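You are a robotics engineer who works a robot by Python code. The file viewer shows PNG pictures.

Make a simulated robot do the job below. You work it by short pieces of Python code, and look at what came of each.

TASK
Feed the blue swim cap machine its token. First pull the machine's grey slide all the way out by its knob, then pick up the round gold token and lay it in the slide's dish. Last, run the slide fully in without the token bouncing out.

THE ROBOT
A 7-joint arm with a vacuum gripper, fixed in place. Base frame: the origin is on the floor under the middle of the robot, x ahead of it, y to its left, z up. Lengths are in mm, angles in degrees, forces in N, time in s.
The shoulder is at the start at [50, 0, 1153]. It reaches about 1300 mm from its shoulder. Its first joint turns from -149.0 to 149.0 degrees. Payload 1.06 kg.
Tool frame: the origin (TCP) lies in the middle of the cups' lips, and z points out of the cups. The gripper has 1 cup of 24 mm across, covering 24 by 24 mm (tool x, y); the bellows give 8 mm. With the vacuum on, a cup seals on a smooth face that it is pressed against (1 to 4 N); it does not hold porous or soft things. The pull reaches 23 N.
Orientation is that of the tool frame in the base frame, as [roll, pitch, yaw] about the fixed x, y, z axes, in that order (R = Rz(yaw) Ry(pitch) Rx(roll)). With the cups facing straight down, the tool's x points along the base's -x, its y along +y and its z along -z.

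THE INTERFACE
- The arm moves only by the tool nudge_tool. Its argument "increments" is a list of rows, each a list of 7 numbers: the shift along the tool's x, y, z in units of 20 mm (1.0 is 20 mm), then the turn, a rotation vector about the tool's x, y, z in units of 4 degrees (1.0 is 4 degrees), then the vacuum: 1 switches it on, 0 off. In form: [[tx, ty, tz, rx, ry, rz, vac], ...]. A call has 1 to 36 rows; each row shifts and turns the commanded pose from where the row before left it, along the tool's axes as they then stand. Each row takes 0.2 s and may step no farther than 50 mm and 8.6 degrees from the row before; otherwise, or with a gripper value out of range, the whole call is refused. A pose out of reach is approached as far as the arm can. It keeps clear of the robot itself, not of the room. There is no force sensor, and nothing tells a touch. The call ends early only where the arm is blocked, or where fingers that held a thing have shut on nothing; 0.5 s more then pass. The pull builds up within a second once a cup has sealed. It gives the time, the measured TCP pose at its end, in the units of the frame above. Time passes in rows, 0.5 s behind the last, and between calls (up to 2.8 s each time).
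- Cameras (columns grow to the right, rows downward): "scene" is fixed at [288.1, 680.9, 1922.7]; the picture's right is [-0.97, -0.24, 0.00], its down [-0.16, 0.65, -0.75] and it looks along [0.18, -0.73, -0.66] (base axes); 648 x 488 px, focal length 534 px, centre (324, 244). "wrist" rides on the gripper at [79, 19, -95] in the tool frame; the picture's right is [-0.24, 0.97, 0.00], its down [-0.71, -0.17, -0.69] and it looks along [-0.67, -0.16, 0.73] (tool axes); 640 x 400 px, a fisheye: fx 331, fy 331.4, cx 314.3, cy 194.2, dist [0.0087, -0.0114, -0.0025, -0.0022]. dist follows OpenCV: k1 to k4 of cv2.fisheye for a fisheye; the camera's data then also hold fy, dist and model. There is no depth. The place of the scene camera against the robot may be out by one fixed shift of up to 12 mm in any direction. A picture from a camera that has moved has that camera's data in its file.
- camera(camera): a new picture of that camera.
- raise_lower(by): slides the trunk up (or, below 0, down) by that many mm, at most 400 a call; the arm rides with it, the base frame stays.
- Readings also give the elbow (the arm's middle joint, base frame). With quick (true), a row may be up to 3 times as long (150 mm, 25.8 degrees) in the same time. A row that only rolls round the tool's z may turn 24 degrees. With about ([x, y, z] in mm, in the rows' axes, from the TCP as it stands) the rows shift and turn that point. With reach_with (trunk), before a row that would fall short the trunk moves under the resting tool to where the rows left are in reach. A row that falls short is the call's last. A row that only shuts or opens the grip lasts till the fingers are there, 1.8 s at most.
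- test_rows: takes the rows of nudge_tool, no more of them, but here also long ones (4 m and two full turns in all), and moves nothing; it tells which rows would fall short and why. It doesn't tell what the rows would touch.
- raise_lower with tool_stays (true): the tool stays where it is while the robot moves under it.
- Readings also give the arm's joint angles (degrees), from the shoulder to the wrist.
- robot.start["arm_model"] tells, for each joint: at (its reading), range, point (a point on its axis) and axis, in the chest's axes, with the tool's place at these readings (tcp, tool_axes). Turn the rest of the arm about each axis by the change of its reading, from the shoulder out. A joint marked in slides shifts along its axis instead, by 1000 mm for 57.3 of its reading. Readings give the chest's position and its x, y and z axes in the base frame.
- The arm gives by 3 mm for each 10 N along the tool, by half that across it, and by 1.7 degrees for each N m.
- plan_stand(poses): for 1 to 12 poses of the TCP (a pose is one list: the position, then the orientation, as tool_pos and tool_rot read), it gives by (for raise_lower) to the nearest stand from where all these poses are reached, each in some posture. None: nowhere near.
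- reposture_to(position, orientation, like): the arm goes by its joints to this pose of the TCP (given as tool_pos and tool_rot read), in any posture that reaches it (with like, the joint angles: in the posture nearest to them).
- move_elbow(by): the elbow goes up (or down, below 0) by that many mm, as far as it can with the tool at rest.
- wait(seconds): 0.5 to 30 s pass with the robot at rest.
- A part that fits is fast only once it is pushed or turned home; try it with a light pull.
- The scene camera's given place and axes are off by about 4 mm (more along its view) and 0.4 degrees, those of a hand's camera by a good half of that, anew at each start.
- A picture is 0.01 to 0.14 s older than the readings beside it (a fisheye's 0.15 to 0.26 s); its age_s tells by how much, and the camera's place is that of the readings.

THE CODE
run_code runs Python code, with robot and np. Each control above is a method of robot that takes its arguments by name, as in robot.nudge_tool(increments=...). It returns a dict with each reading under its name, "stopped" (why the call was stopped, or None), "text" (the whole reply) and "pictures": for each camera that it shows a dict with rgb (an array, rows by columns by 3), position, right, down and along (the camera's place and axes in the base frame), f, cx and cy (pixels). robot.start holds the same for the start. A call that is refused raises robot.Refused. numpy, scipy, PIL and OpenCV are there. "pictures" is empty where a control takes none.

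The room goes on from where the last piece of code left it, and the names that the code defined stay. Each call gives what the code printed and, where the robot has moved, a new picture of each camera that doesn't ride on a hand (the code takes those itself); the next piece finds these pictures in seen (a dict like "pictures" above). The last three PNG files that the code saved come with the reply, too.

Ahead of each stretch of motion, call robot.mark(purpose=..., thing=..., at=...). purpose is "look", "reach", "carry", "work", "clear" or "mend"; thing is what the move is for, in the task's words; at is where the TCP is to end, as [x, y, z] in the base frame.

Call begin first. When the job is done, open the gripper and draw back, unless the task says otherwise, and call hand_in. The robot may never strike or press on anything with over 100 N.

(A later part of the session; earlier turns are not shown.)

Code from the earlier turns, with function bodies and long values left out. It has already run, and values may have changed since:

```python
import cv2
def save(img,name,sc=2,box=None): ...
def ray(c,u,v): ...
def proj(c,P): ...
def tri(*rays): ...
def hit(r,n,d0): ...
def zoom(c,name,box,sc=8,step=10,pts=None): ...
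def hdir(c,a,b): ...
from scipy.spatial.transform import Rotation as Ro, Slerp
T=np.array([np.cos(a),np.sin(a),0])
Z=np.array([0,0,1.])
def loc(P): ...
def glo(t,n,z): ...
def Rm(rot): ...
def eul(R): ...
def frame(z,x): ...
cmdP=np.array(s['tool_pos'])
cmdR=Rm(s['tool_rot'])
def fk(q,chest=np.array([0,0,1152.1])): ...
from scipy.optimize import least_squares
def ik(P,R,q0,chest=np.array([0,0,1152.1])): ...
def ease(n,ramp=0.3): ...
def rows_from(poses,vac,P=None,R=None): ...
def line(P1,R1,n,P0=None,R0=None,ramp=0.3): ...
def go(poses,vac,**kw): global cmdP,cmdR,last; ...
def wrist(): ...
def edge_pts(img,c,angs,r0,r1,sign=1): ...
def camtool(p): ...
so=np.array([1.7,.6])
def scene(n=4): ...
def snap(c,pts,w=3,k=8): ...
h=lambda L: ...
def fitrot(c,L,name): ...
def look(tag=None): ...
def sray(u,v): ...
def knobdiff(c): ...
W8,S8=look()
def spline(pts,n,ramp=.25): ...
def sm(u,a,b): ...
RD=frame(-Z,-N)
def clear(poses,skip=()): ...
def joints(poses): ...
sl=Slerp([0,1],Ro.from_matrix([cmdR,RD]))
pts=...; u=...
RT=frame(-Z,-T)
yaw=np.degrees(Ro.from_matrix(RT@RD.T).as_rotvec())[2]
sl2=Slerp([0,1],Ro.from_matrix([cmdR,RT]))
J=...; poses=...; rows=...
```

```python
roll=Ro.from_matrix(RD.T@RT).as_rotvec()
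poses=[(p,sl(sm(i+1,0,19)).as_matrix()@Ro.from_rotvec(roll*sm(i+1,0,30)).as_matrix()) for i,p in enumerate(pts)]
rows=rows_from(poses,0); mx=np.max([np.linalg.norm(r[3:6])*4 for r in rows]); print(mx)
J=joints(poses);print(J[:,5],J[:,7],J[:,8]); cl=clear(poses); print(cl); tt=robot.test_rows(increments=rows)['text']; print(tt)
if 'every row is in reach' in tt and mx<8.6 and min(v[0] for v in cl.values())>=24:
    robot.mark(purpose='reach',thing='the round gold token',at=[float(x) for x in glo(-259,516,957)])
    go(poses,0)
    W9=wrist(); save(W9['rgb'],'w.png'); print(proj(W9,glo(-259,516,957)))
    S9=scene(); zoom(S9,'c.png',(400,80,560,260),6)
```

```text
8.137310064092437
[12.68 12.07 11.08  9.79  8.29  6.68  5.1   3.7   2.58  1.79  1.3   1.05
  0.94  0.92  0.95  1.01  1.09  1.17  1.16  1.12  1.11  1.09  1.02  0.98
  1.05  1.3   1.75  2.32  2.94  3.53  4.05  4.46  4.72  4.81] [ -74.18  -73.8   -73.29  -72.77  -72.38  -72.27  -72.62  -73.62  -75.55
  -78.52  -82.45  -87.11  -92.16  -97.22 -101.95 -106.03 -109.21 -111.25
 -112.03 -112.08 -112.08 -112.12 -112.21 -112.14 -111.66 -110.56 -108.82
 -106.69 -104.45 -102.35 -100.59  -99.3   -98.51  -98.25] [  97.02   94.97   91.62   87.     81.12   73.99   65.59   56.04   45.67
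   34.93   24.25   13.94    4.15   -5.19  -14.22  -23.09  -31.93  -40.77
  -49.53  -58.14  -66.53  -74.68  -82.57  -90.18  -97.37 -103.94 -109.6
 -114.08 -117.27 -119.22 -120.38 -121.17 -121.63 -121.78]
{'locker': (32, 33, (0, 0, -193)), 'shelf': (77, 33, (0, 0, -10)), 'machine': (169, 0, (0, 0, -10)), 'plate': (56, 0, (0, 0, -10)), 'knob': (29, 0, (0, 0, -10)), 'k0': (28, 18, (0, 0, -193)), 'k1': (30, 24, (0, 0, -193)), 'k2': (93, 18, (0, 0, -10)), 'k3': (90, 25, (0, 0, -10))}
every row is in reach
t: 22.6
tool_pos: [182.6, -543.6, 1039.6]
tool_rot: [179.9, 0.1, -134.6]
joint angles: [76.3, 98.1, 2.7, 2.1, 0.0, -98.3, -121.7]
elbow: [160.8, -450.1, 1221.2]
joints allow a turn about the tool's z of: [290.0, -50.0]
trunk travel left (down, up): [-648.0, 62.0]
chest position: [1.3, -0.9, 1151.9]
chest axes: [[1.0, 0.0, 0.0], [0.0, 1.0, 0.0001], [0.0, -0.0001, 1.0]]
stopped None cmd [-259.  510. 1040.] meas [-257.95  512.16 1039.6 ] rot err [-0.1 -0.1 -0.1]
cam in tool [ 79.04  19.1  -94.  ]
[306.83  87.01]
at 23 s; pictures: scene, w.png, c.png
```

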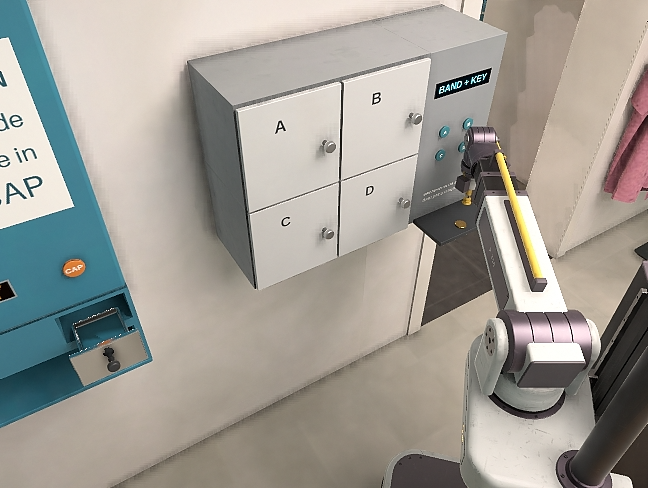

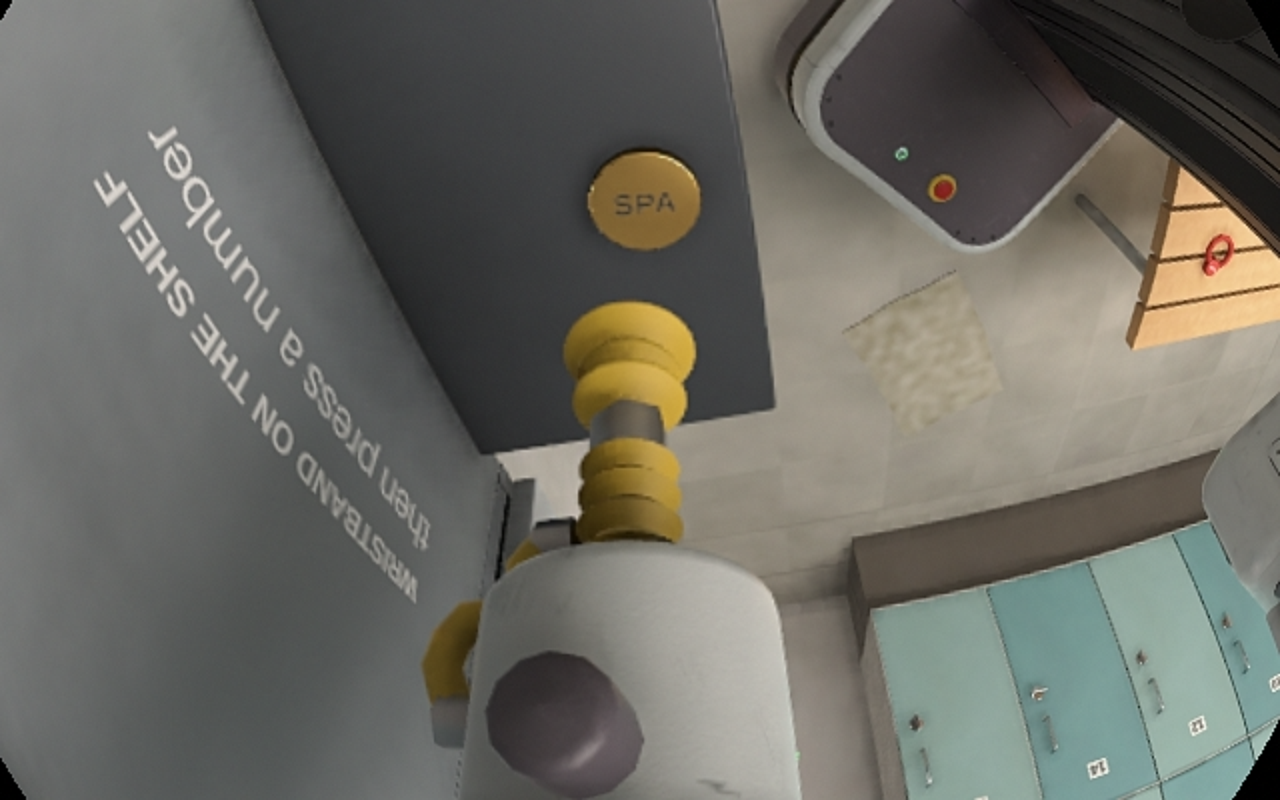

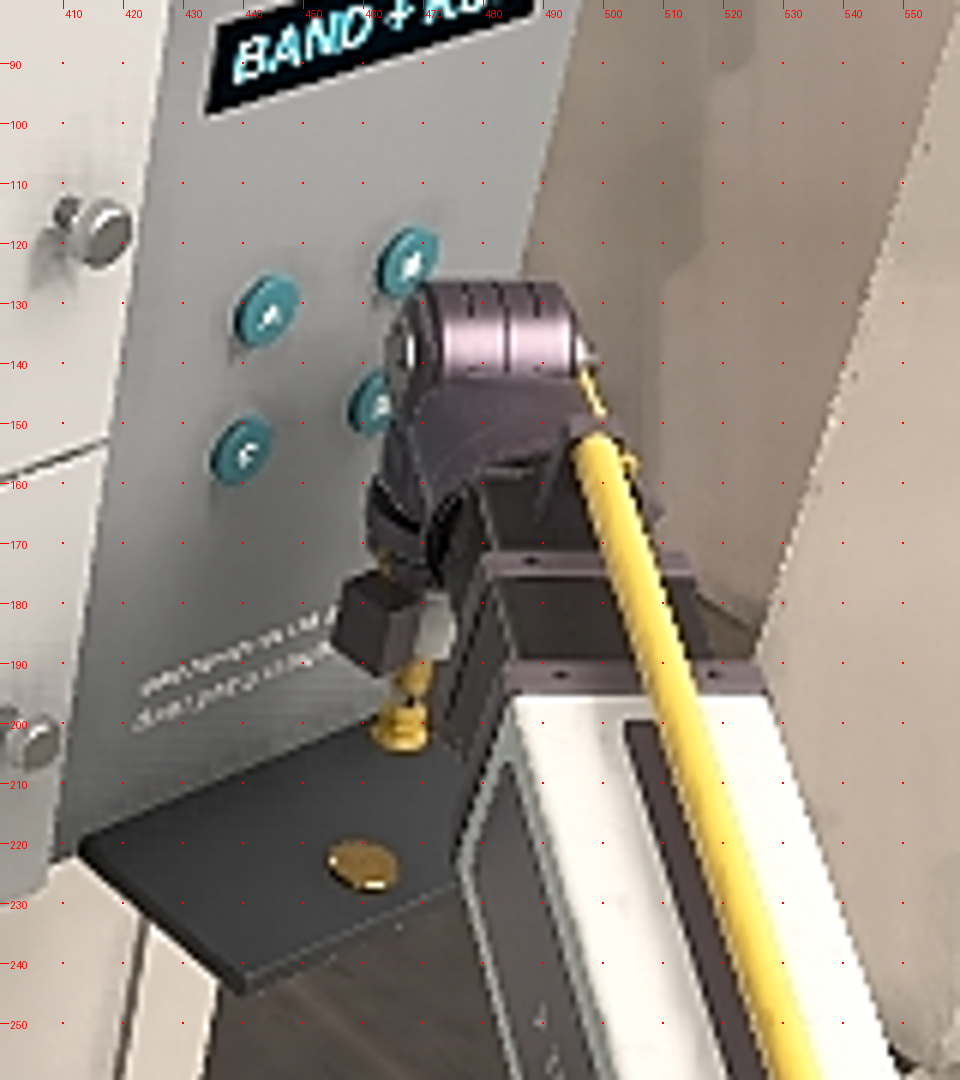

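```python
def tokfit(c,ctr,r0,r1,z,angs=np.arange(0,360,6)):
    im=np.asarray(c['rgb'],float); E=edge_pts(im[...,0],ctr,angs,r0,r1,sign=-1)
    Q=np.array([loc(hit(ray(c,*e),Z,z))[:2] for e in E])
    r=least_squares(lambda x:np.linalg.norm(Q-x[:2],axis=1)-x[2],np.r_[Q.mean(0),15],loss='soft_l1',f_scale=.1)
    return r.x,np.median(np.abs(r.fun)),E
x,e,E=tokfit(W9,(322,100),18,34,962); print(x,e)
pc=proj(W9,glo(x[0],x[1],962)); print(pc, 'cup in scene',proj(S9,W9['tp']))
off=proj(S9,W9['tp'])-np.array([466.2,201.7]); print(off)
for o in (off,so,0*so):
    P,e=tri(ray(W9,*pc),ray(S9,*(np.array([460,223.5])+o))); print(loc(P),e)
    for a_,b_ in (((413,219),(240.5,227.3)),((441,242.5),(387.3,203.3))):
        P,e=tri(ray(W9,*b_),ray(S9,*(a_+o))); print('   shelf',loc(P),e)
print(loc(W9['position']))
zoom(W9,'a.png',(275,60,375,160),9,pts=E)
zoom(S9,'b.png',(440,180,490,235),16,step=5)
```

```text
[-250.61  509.06   15.97] 0.08860634589102734
[322.   100.82] cup in scene [467.6 201.9]
[1.4 0.2]
[-251.82  509.9   965.89] [1.3580014302123122, 1.3580014302123757]
   shelf [-155.92  599.33  960.41] [1.6274800158589597, 1.6274800158591523]
   shelf [-156.75  480.61  961.1 ] [0.84987802180253, 0.8498780218024298]
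[-251.87  509.39  965.25] [0.7113172744339761, 0.7113172744338122]
   shelf [-156.09  598.74  960.07] [0.9260434612014565, 0.9260434612014344]
   shelf [-156.72  480.05  960.62] [0.21339529090792886, 0.21339529090778445]
[-250.31  511.55  964.88] [3.117300918938119, 3.1173009189380934]
   shelf [-153.65  601.56  959.18] [2.9198275500824766, 2.919827550082141]
   shelf [-154.81  481.93  960.41] [2.502489088869619, 2.5024890888695244]
[-337.19  493.36 1133.5 ]
at 23 s; pictures: a.png, b.png
```

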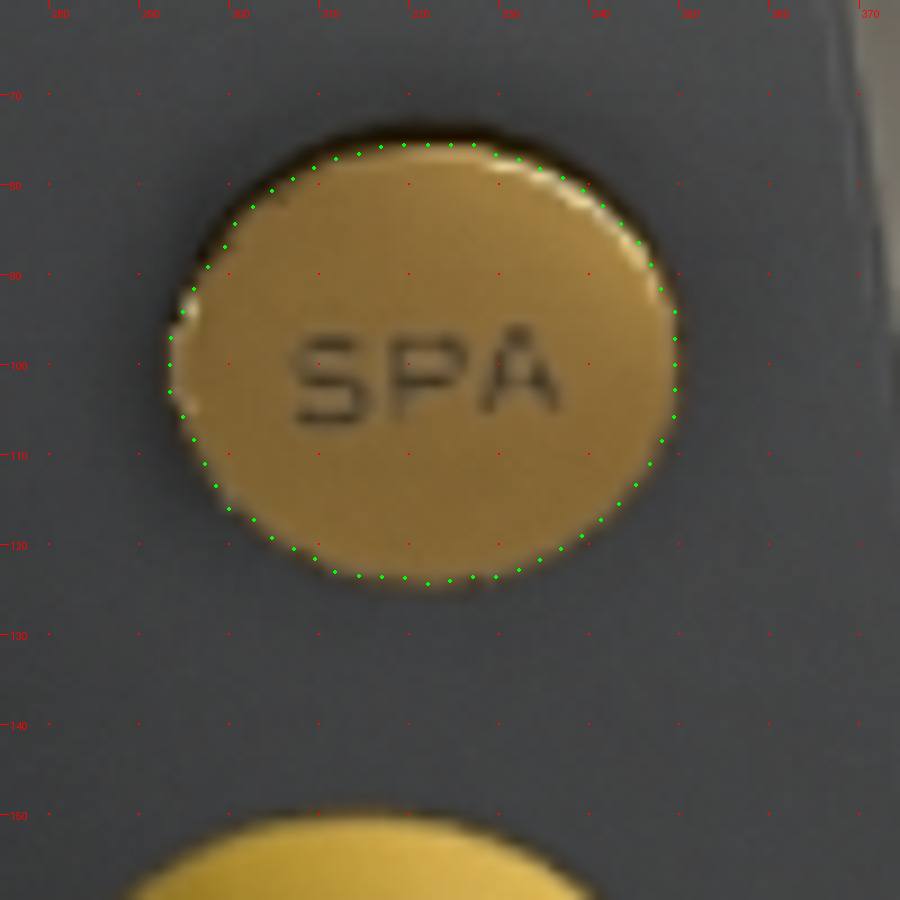

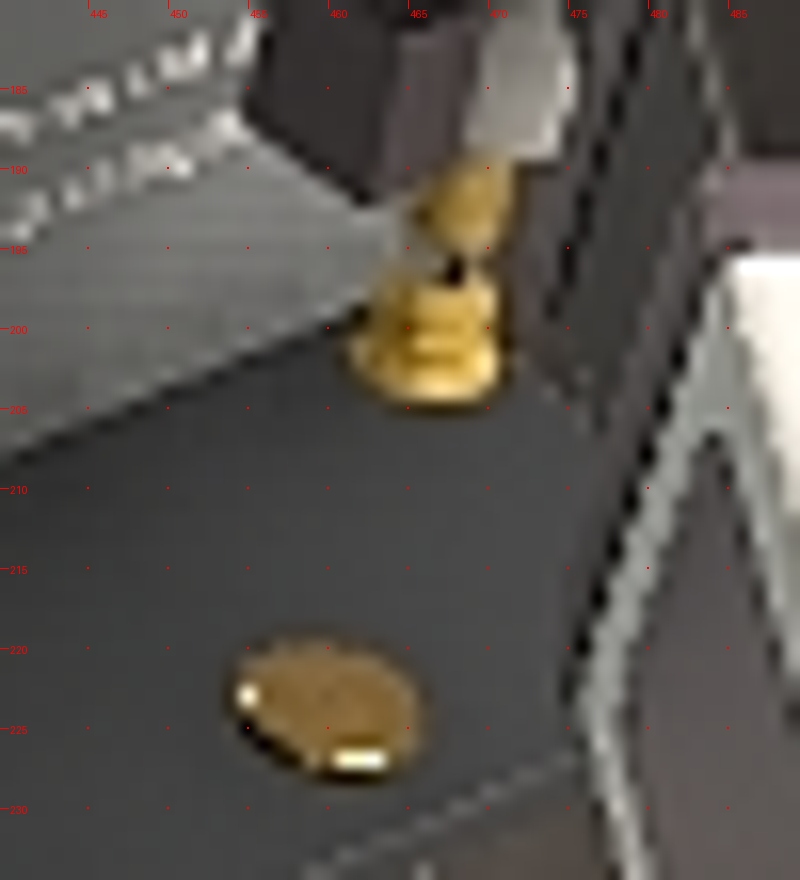

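```python
robot.mark(purpose='reach',thing='the round gold token',at=[float(x) for x in glo(-252,509,965)])
go(line(cmdP+glo(6.8,-3.3,-54),RT,6),0)
W10=wrist(); print(loc(W10['position']))
pc=proj(W10,glo(-252,509,965)); print(pc)
for z in (960,963,966,969):
    x,e,E=tokfit(W10,pc,20,44,z,np.arange(165,376,5)); x9,e9,_=tokfit(W9,(322,100),18,34,z,np.arange(165,376,5)); print(z,x,e,x9,e9)
zoom(W10,'a.png',(265,100,365,200),9,pts=E)
S10=scene(); zoom(S10,'b.png',(440,180,490,235),16,step=5)
```

```text
t: 24.2
tool_pos: [183.9, -536.6, 984.5]
tool_rot: [179.9, 0.1, -134.6]
joint angles: [76.0, 92.6, 2.4, 1.8, 0.0, -92.8, -121.4]
elbow: [159.2, -440.4, 1175.3]
joints allow a turn about the tool's z of: [290.0, -50.0]
trunk travel left (down, up): [-648.0, 62.0]
chest position: [1.3, -0.8, 1151.9]
chest axes: [[1.0, 0.0, 0.0], [0.0, 1.0, 0.0], [0.0, 0.0, 1.0]]
stopped None cmd [-252.2  506.7  986. ] meas [-252.06  508.16  984.5 ] rot err [-0.1 -0.1 -0.1]
cam in tool [ 78.62  17.97 -96.41]
[-330.88  490.49 1080.8 ]
[314.84 146.13]
960 [-245.82  510.93   16.51] 0.07558657118912038 [-249.41  509.32   16.34] 0.06963005475614636
963 [-247.93  510.42   16.1 ] 0.07368476093042986 [-250.93  509.04   16.05] 0.0686902298276344
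966 [-250.04  509.91   15.69] 0.07178488477014433 [-252.45  508.77   15.77] 0.06774760651880385
969 [-252.15  509.41   15.28] 0.06988702888541631 [-253.97  508.49   15.49] 0.06680197091603546
at 24 s; pictures: scene, a.png, b.png
```

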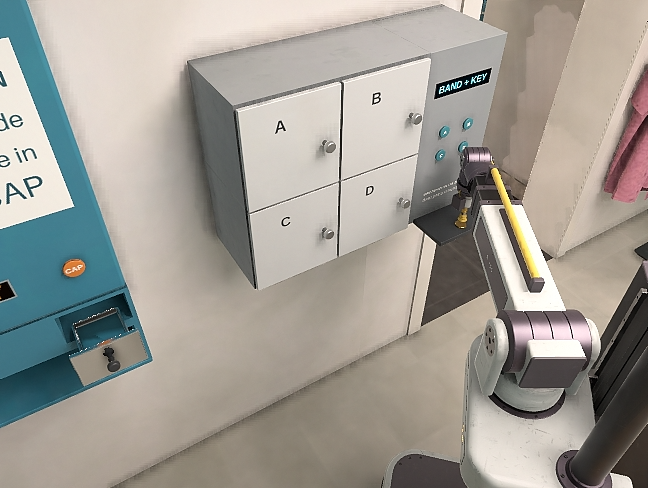

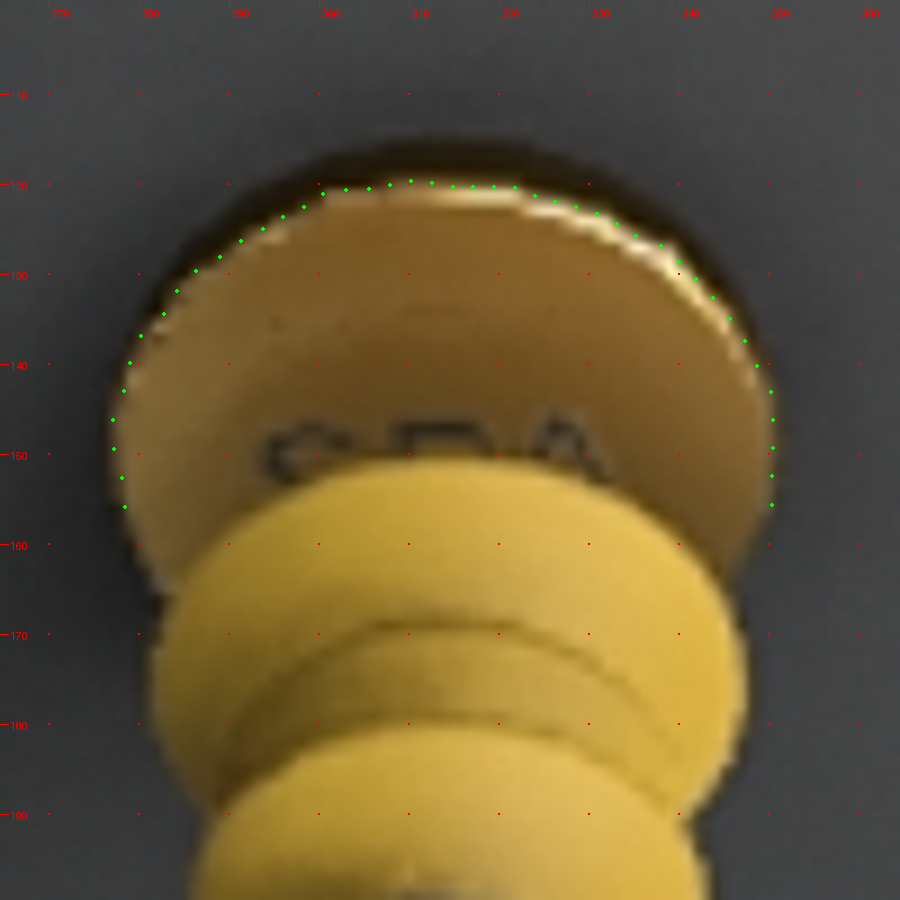

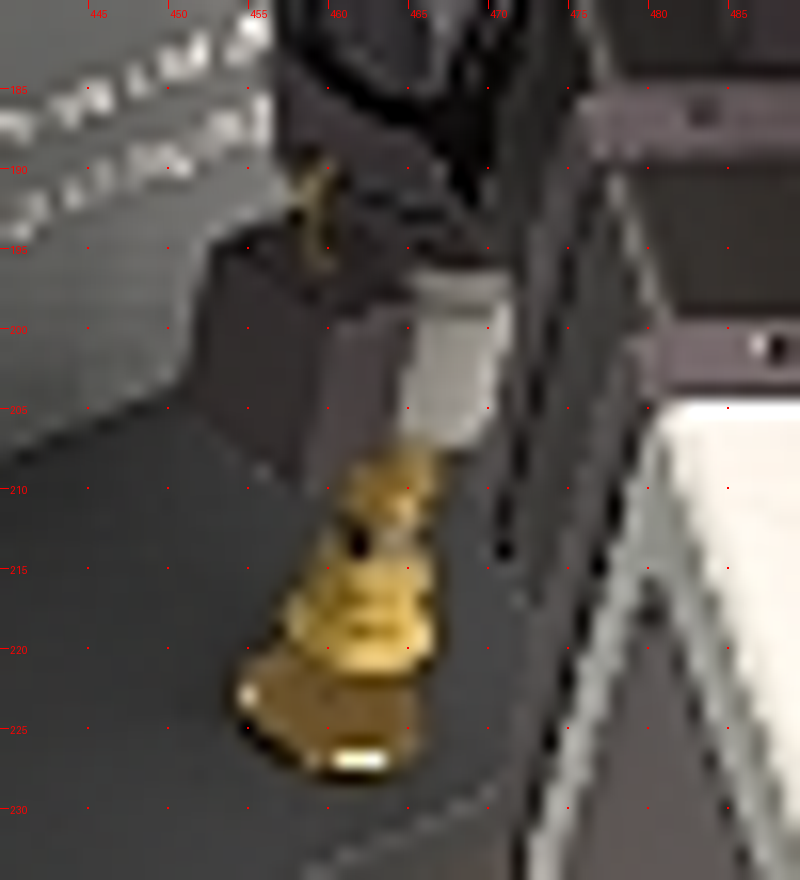

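```python
base=cmdP.copy()
steps=[(.1,.1,-3),(.3,.3,-8),(.5,.4,-12.5),(.5,.4,-15.5),(.5,.4,-17.5),(.5,.4,-18.3)]
go([(base+glo(*q),RT) for q in steps],[0,0,1,1,1,1])
W11=wrist(); print(loc(W11['position']))
x,e,E=tokfit(W11,(314,176),28,48,W11['position'][2]-95.2,np.arange(165,376,5)); print(x,x[:2]-loc(W11['position'])[:2],e)
zoom(W11,'a.png',(265,120,365,220),9,pts=E)
S11=scene(); zoom(S11,'b.png',(440,180,490,235),16,step=5)
```

```text
t: 25.6
tool_pos: [184.8, -535.3, 968.4]
tool_rot: [179.9, 0.1, -134.6]
joint angles: [75.9, 90.9, 2.4, 1.8, 0.0, -91.0, -121.3]
elbow: [160.9, -442.2, 1160.5]
joints allow a turn about the tool's z of: [290.0, -50.0]
trunk travel left (down, up): [-648.0, 62.0]
chest position: [1.2, -0.7, 1151.9]
chest axes: [[1.0, 0.0, 0.0001], [0.0, 1.0, -0.0001], [-0.0001, 0.0001, 1.0]]
stopped None cmd [-251.7  507.1  967.7] meas [-250.5   507.88  968.4 ] rot err [-0.1 -0.1 -0.1]
cam in tool [ 80.18  17.98 -95.71]
[-330.88  490.21 1064.  ]
[-254.69  509.36   14.39] [76.19 19.15] 0.23228490278764014
at 26 s; pictures: scene, a.png, b.png
```

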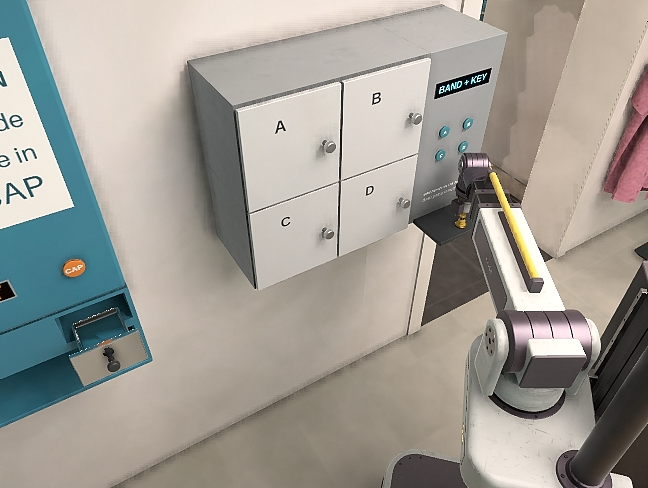

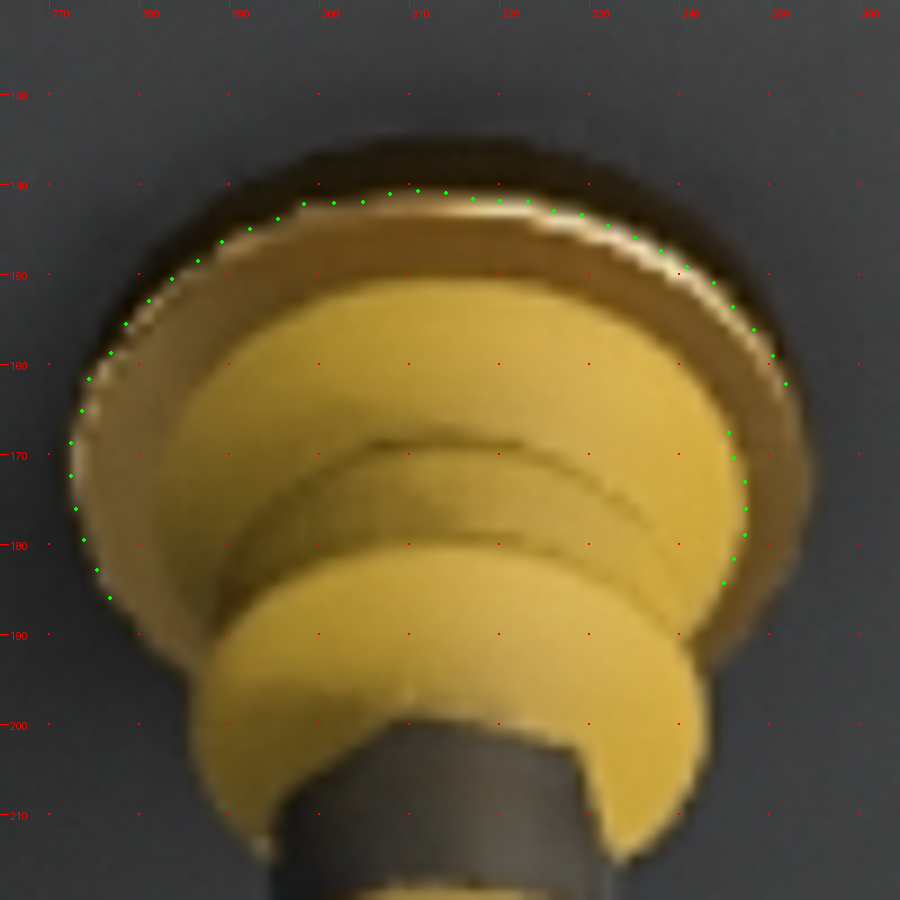

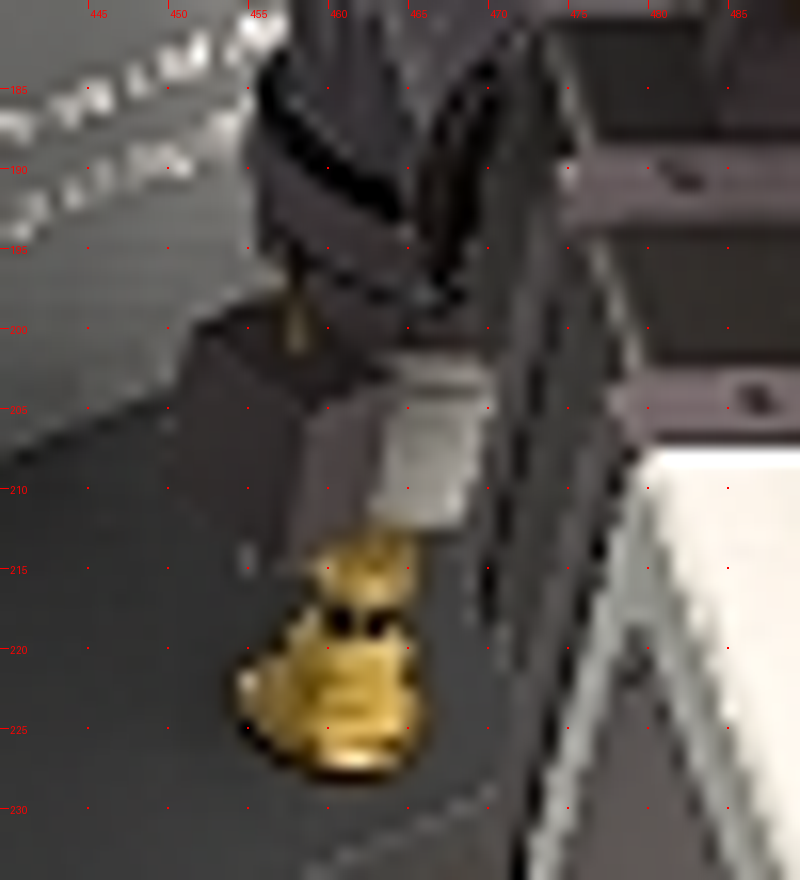

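```python
def tokfit2(c,x0,z):
    im=np.asarray(c['rgb'],float); ch=im[...,0]
    x=np.array(x0,float)
    for it in range(3):
        pc=proj(c,glo(x[0],x[1],z)); E=[]
        for q in np.radians(np.arange(90,300,5)):
            p=proj(c,glo(x[0]+x[2]*np.cos(q),x[1]+x[2]*np.sin(q),z)); d=p-pc; r=np.linalg.norm(d)
            E.append(edge_pts(ch,pc,[np.degrees(np.arctan2(d[1],d[0]))],r-3.5,r+3.5,-1)[0])
        Q=np.array([loc(hit(ray(c,*e),Z,z))[:2] for e in E])
        x=least_squares(lambda x:np.linalg.norm(Q-x[:2],axis=1)-x[2],x,loss='soft_l1',f_scale=.1).x
    return x
for z in (963,966,969):
    print(z,tokfit2(W9,(-252.45-(z-966)*.5,508.8,15.7),z),tokfit2(W10,(-250-(z-966)*.7,509.9,15.7),z),tokfit2(W11,(-251.3-(z-966)*.8,510,15.7),z))
def feat(c1,c2):
    g=lambda c:cv2.createCLAHE(3,(8,8)).apply(cv2.cvtColor(np.asarray(c['rgb']).astype(np.uint8),cv2.COLOR_RGB2GRAY))
    sf=cv2.SIFT_create(contrastThreshold=0.02); k1,d1=sf.detectAndCompute(g(c1),None);k2,d2=sf.detectAndCompute(g(c2),None)
    m=[a for a,b in cv2.BFMatcher().knnMatch(d1,d2,k=2) if a.distance<.7*b.distance]
    return np.array([k1[a.queryIdx].pt for a in m]),np.array([k2[a.trainIdx].pt for a in m])
save(W10['rgb'],'a.png');save(W11['rgb'],'b.png')
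```

```text
963 [-250.93  509.07   16.08] [-248.    510.4    16.07] [-248.85  509.98   16.31]
966 [-252.46  508.8    15.78] [-250.12  509.89   15.65] [-251.29  509.39   15.82]
969 [-253.97  508.53   15.5 ] [-252.22  509.39   15.26] [-253.72  508.8    15.35]
at 26 s; pictures: a.png, b.png
```

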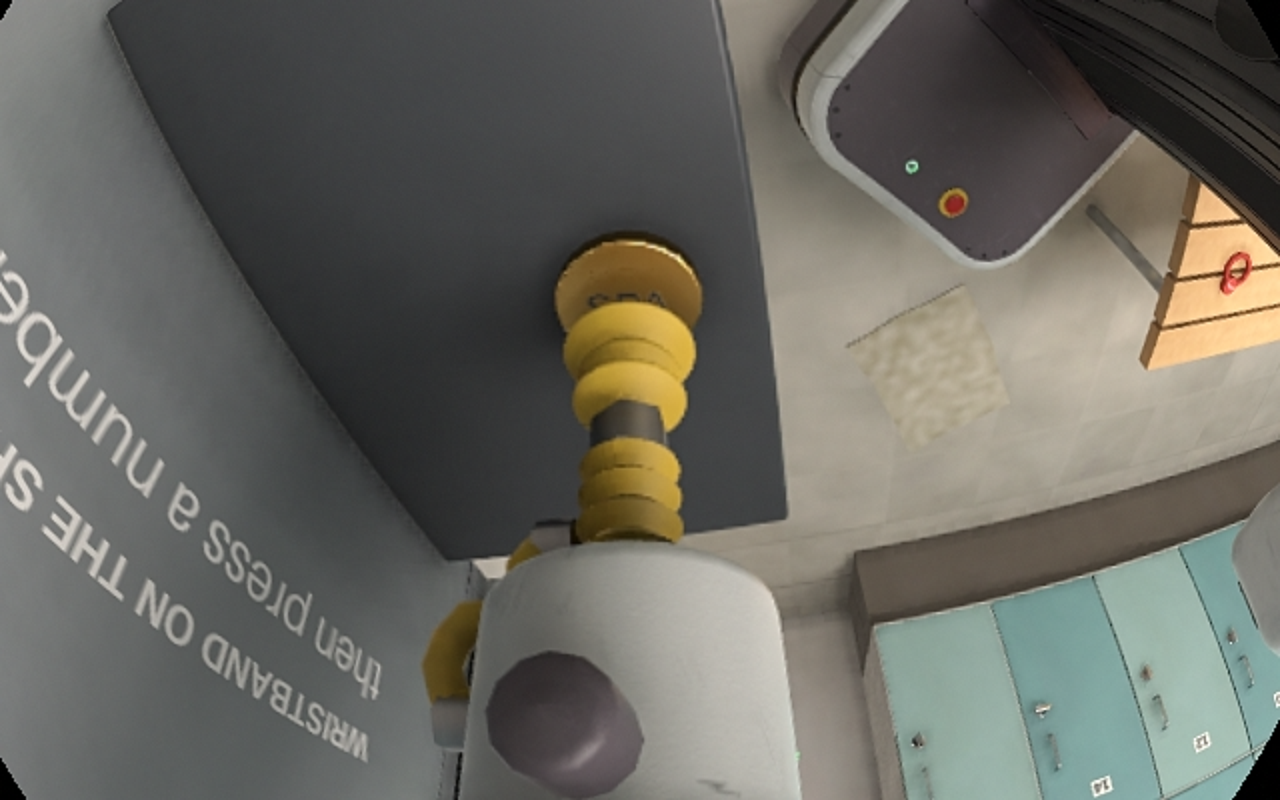

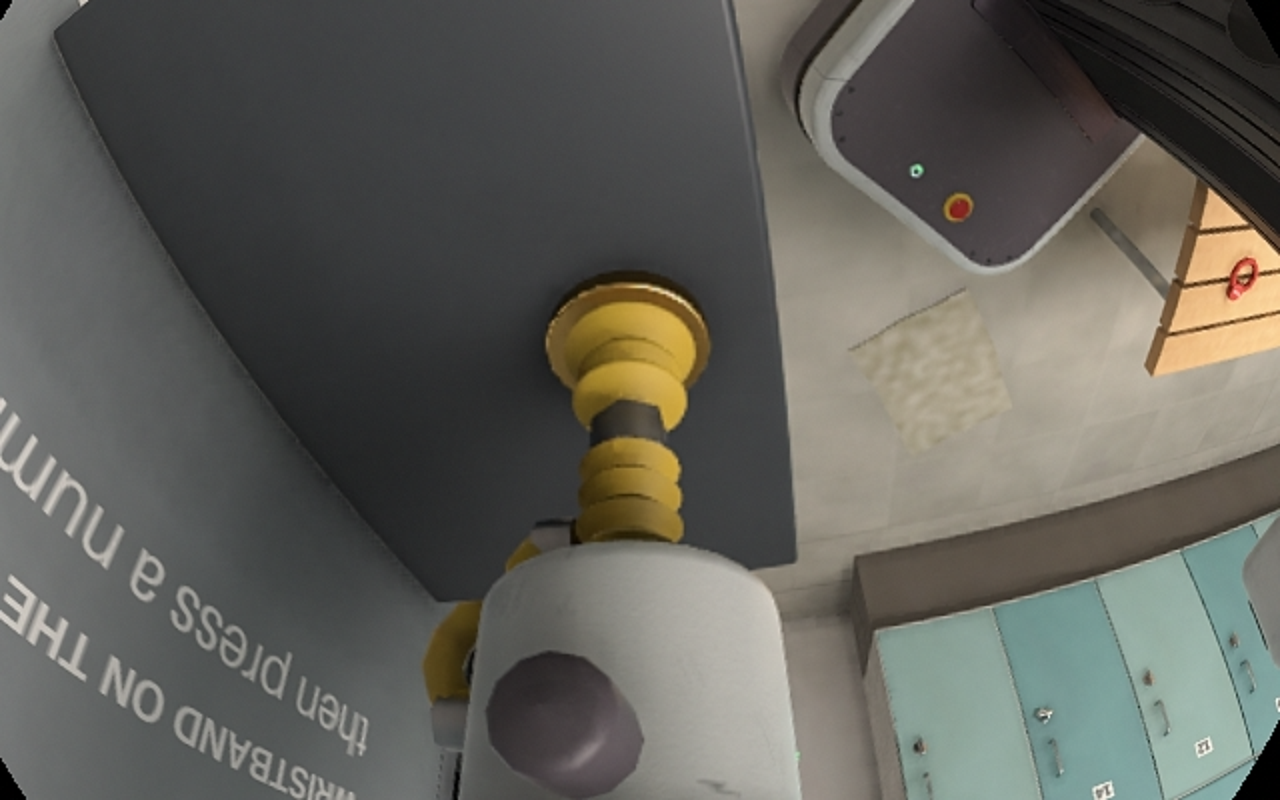

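```python
base=cmdP.copy()
steps=[(.7,.3,-1.5),(1.2,.5,-3.2),(1.2,.5,-4.5)]
go([(base+glo(*q),RT) for q in steps],1)
W12=wrist(); print(loc(W12['position']))
def tokh(c,r=16.07):
    cp=loc(c['position']); z=cp[2]-96
    x=tokfit2(c,(cp[0]+78.5,cp[1]+19,15.8),z); k=r/x[2]
    return 96*k,(x[:2]-cp[:2])*k
print(tokh(W11),tokh(W12))
zoom(W12,'a.png',(265,120,365,290),6)
zoom(W11,'b.png',(265,120,365,290),6)
```

```text
t: 26.7
tool_pos: [186.8, -535.1, 967.9]
tool_rot: [179.9, 0.0, -134.6]
joint angles: [75.8, 90.8, 2.4, 1.8, 0.0, -90.8, -121.2]
elbow: [163.1, -440.0, 1155.9]
joints allow a turn about the tool's z of: [290.0, -50.0]
trunk travel left (down, up): [-648.0, 62.0]
chest position: [0.9, -0.3, 1152.0]
chest axes: [[1.0, -0.0002, 0.0004], [0.0002, 1.0, -0.0005], [-0.0004, 0.0005, 1.0]]
stopped None cmd [-250.5  507.6  963.2] meas [-248.95  509.16  967.9 ] rot err [-0.1  0.  -0.1]
cam in tool [ 80.9   19.96 -94.67]
[-329.89  489.51 1062.6 ]
(np.float64(99.51799019354564), array([80.82, 19.48])) (np.float64(97.89271925357012), array([81.23, 19.31]))
at 27 s; pictures: scene, a.png, b.png
```

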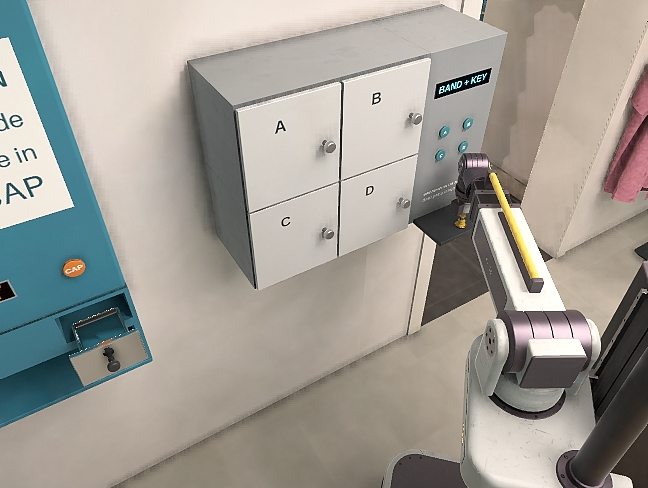

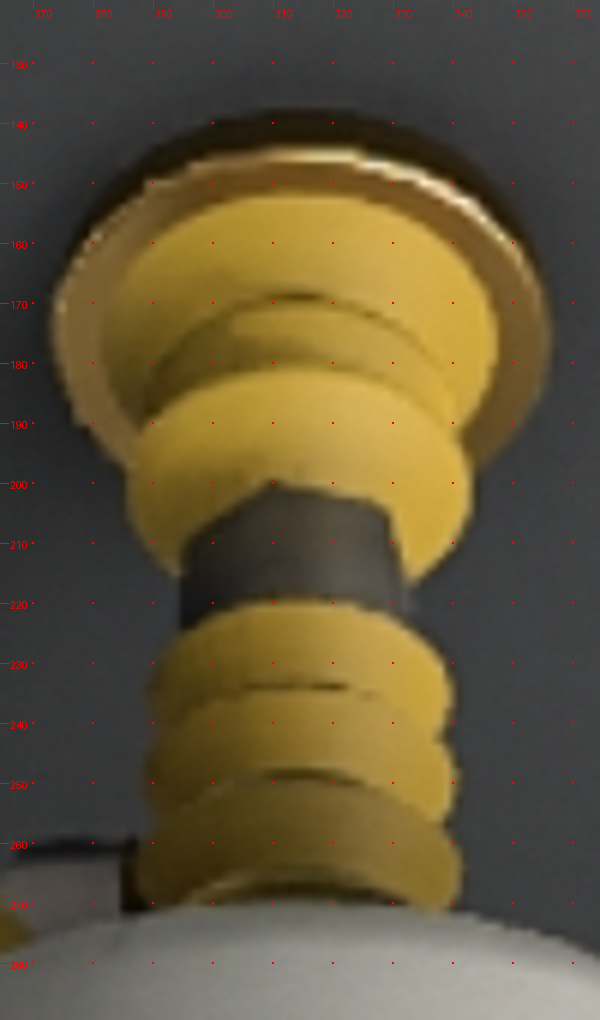

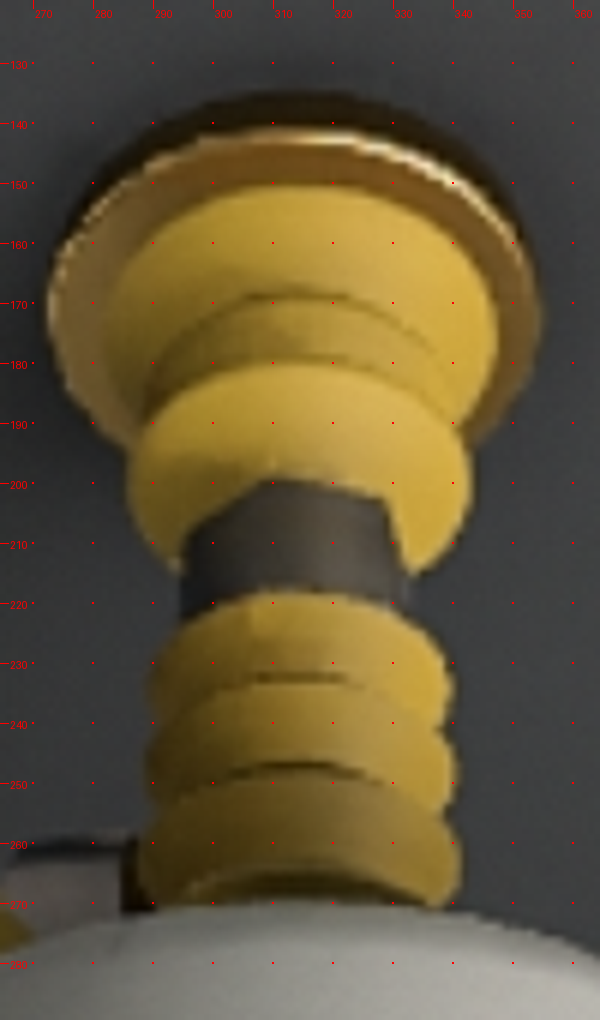

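```python
robot.mark(purpose='carry',thing='the round gold token',at=[float(x) for x in glo(706,532,1033)])
go(line(glo(-247,505,1020),RT,6,ramp=.45),1)
W13=wrist(); print(tokh(W13)); save(W13['rgb'],'w.png')
pts,u=spline([cmdP,glo(-196,490,1094),glo(-100,483,1138),glo(35,498,1147),glo(220,476,1146),glo(400,485,1143),glo(580,517,1135),glo(706,531,1120)],35,.22)
poses=[(p,RT) for p in pts]
rows=rows_from(poses,1); print(np.max([np.linalg.norm(r[:3])*20 for r in rows]))
J=joints(poses);print(J[:,5],J[:,7],J[:,8]); cl=clear(poses); print(cl); print(robot.test_rows(increments=rows)['text'])
```

```text
t: 28.3
tool_pos: [187.7, -530.5, 1020.7]
tool_rot: [179.9, 0.1, -134.6]
joint angles: [75.4, 96.4, 2.4, 1.8, 0.0, -96.5, -120.8]
elbow: [161.8, -436.9, 1204.4]
joints allow a turn about the tool's z of: [290.0, -50.0]
trunk travel left (down, up): [-648.0, 62.0]
chest position: [1.3, -0.8, 1151.9]
chest axes: [[1.0, 0.0, 0.0], [0.0, 1.0, 0.0], [0.0, 0.0, 1.0]]
stopped None cmd [-247.  505. 1020.] meas [-245.05  506.57 1020.7 ] rot err [-0.1 -0.1 -0.1]
cam in tool [ 77.34  19.09 -96.2 ]
(np.float64(96.35845740113314), array([80.93, 19.14]))
35.10786283720015
[ 4.01  3.84  3.59  3.26  2.87  2.38  1.83  1.35  1.05  0.96  0.99  1.06
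  1.1   1.11  1.13  1.23  1.48  1.93  2.6   3.49  4.55  5.75  7.07  8.49
  9.97 11.49 13.04 14.6  16.1  17.5  18.73 19.75 20.52 21.   21.16] [ -96.68  -97.69  -99.32 -101.46 -103.91 -106.37 -108.55 -110.27 -111.4
 -111.98 -112.17 -112.14 -112.09 -112.07 -112.04 -111.93 -111.71 -111.33
 -110.78 -110.1  -109.35 -108.55 -107.75 -106.96 -106.19 -105.44 -104.7
 -103.96 -103.24 -102.58 -102.   -101.53 -101.19 -100.99 -100.92] [-120.87 -120.52 -119.92 -119.   -117.61 -115.5  -112.56 -108.91 -104.84
 -100.6   -96.32  -92.07  -87.86  -83.63  -79.38  -75.12  -70.91  -66.87
  -63.1   -59.64  -56.53  -53.75  -51.28  -49.08  -47.12  -45.34  -43.7
  -42.17  -40.75  -39.48  -38.4   -37.54  -36.93  -36.55  -36.43]
{'locker': (38, 0, (0, 0, -193)), 'shelf': (60, 0, (0, 0, -10)), 'machine': (16, 33, (0, 0, -193)), 'plate': (32, 31, (0, 0, -10)), 'knob': (62, 33, (0, 0, -10)), 'k0': (26, 14, (0, 0, -193)), 'k1': (30, 8, (0, 0, -193)), 'k2': (92, 14, (0, 0, -10)), 'k3': (90, 7, (0, 0, -10))}
every row is in reach
at 28 s; pictures: scene, w.png
```

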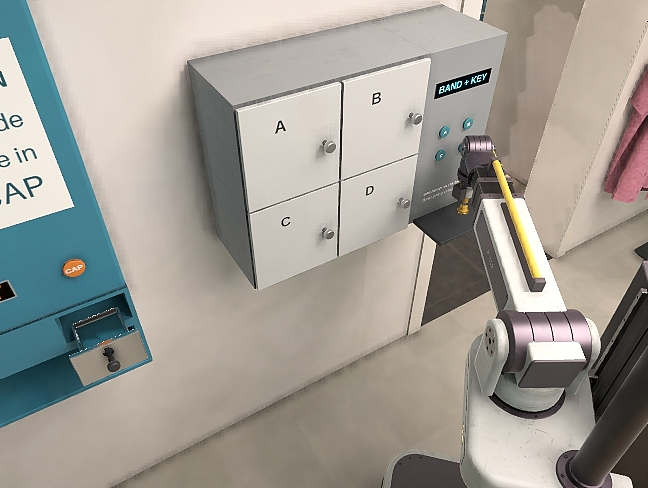

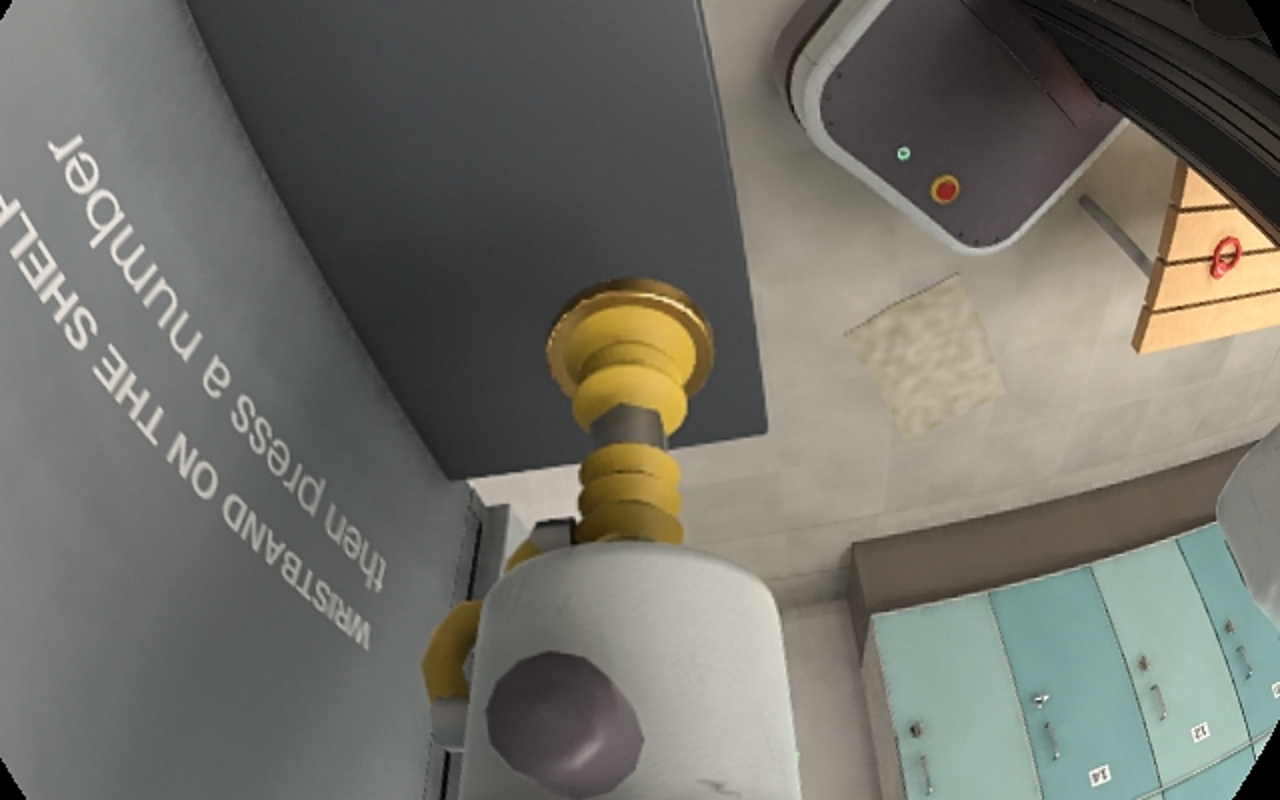

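```python
pts,u=spline([cmdP,glo(-196,490,1094),glo(-100,483,1138),glo(35,498,1147),glo(220,475,1146),glo(400,483,1143),glo(580,514,1135),glo(706,528,1120)],35,.22)
poses=[(p,RT) for p in pts]
tt=robot.test_rows(increments=rows_from(poses,1))['text']; print(tt)
if 'every row' in tt:
    go(poses,1)
    W14=wrist(); print(tokh(W14),loc(W14['position'])); save(W14['rgb'],'w.png')
    S14=scene(); zoom(S14,'c.png',(0,200,190,400),5)
```

```text
every row is in reach
t: 35.6
tool_pos: [873.9, 130.9, 1120.2]
tool_rot: [179.9, 0.1, -134.6]
joint angles: [-9.0, 100.9, 10.8, 10.4, 0.1, -100.8, -36.4]
elbow: [776.9, 114.4, 1295.2]
joints allow a turn about the tool's z of: [200.0, -130.0]
trunk travel left (down, up): [-648.0, 62.0]
chest position: [1.4, -0.7, 1151.9]
chest axes: [[1.0, 0.0, -0.0001], [0.0, 1.0, -0.0001], [0.0001, 0.0001, 1.0]]
stopped None cmd [ 706.  528. 1120.] meas [ 707.74  529.09 1120.2 ] rot err [-0.1 -0.1 -0.1]
cam in tool [ 78.7   17.05 -94.61]
(np.float64(102.6516532825743), array([84.51, 19.74])) [ 628.84  512.35 1214.7 ]
at 36 s; pictures: scene, w.png, c.png
```

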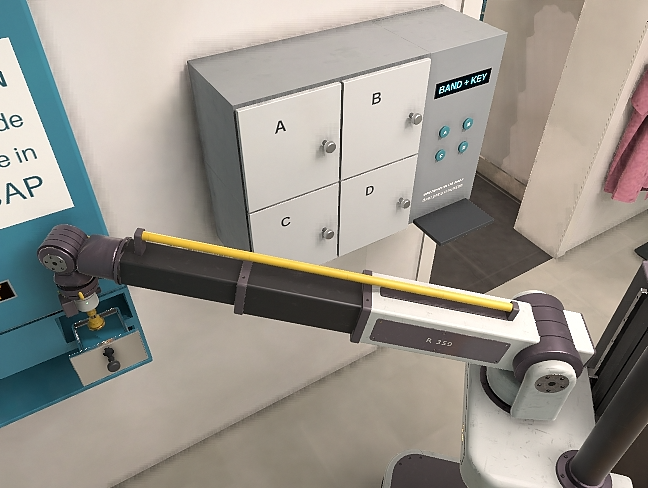

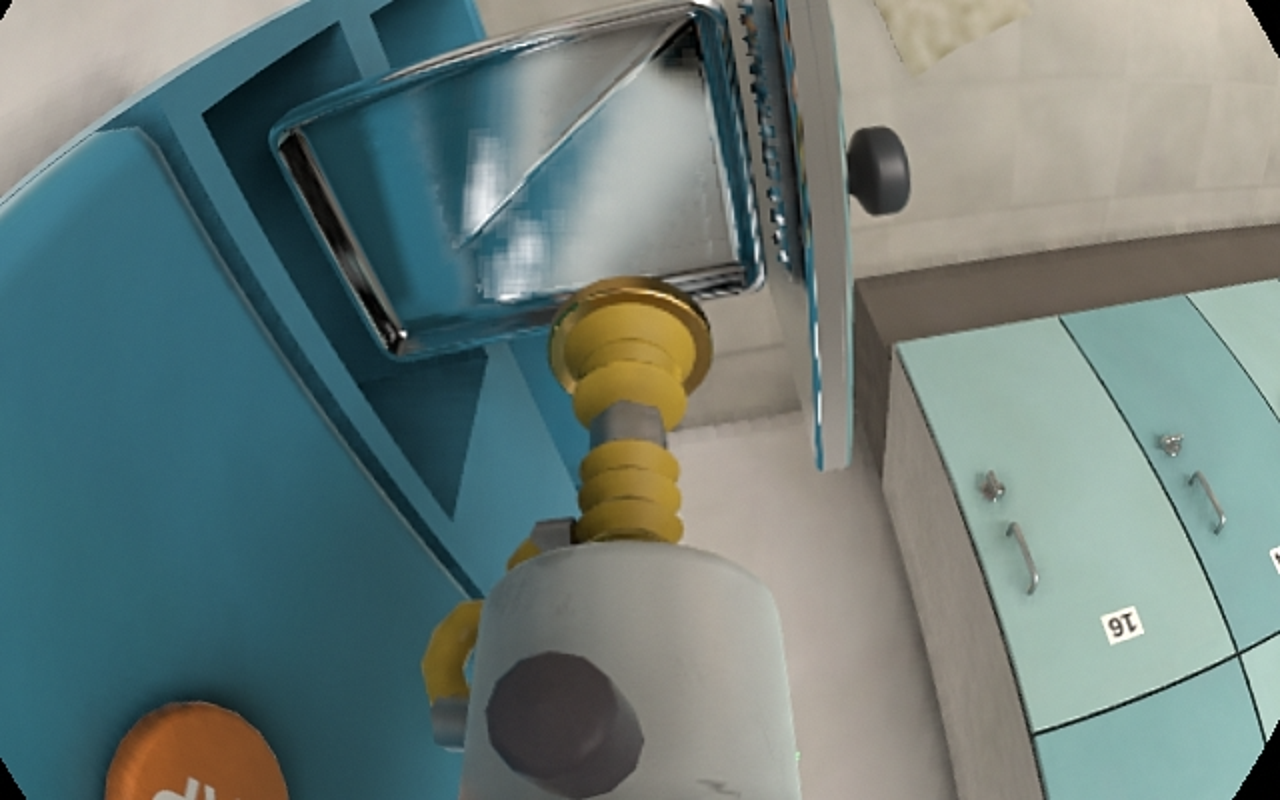

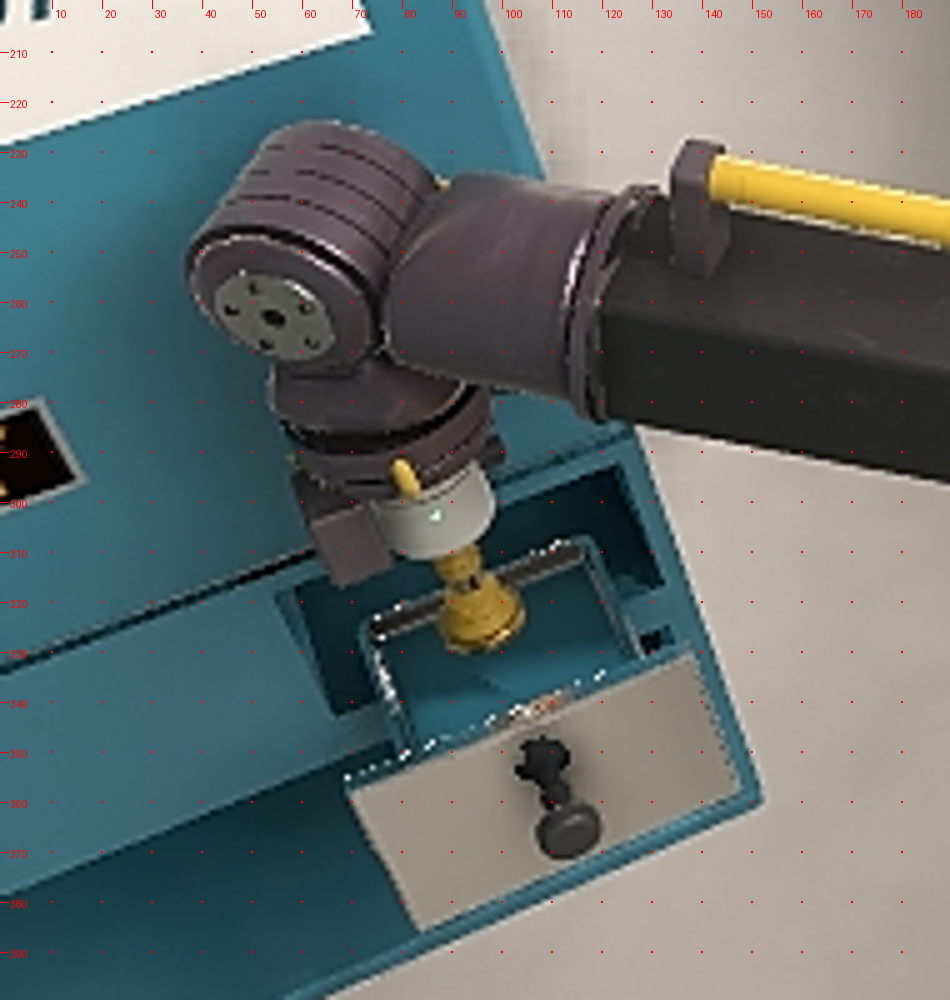

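```python
def wavg(n=4):
    c=wrist(); c['rgb']=np.mean([c['rgb']]+[robot.camera(camera='wrist')['pictures']['wrist']['rgb'] for _ in range(n-1)],0); return c
W14=wavg()
zoom(W14,'a.png',(120,30,280,200),7)
zoom(W14,'b.png',(300,0,470,240),5)
zoom(S8,'c.png',(60,295,135,355),15,step=5)
```

```text
cam in tool [ 78.7   17.05 -94.61]
at 36 s; pictures: a.png, b.png, c.png
```

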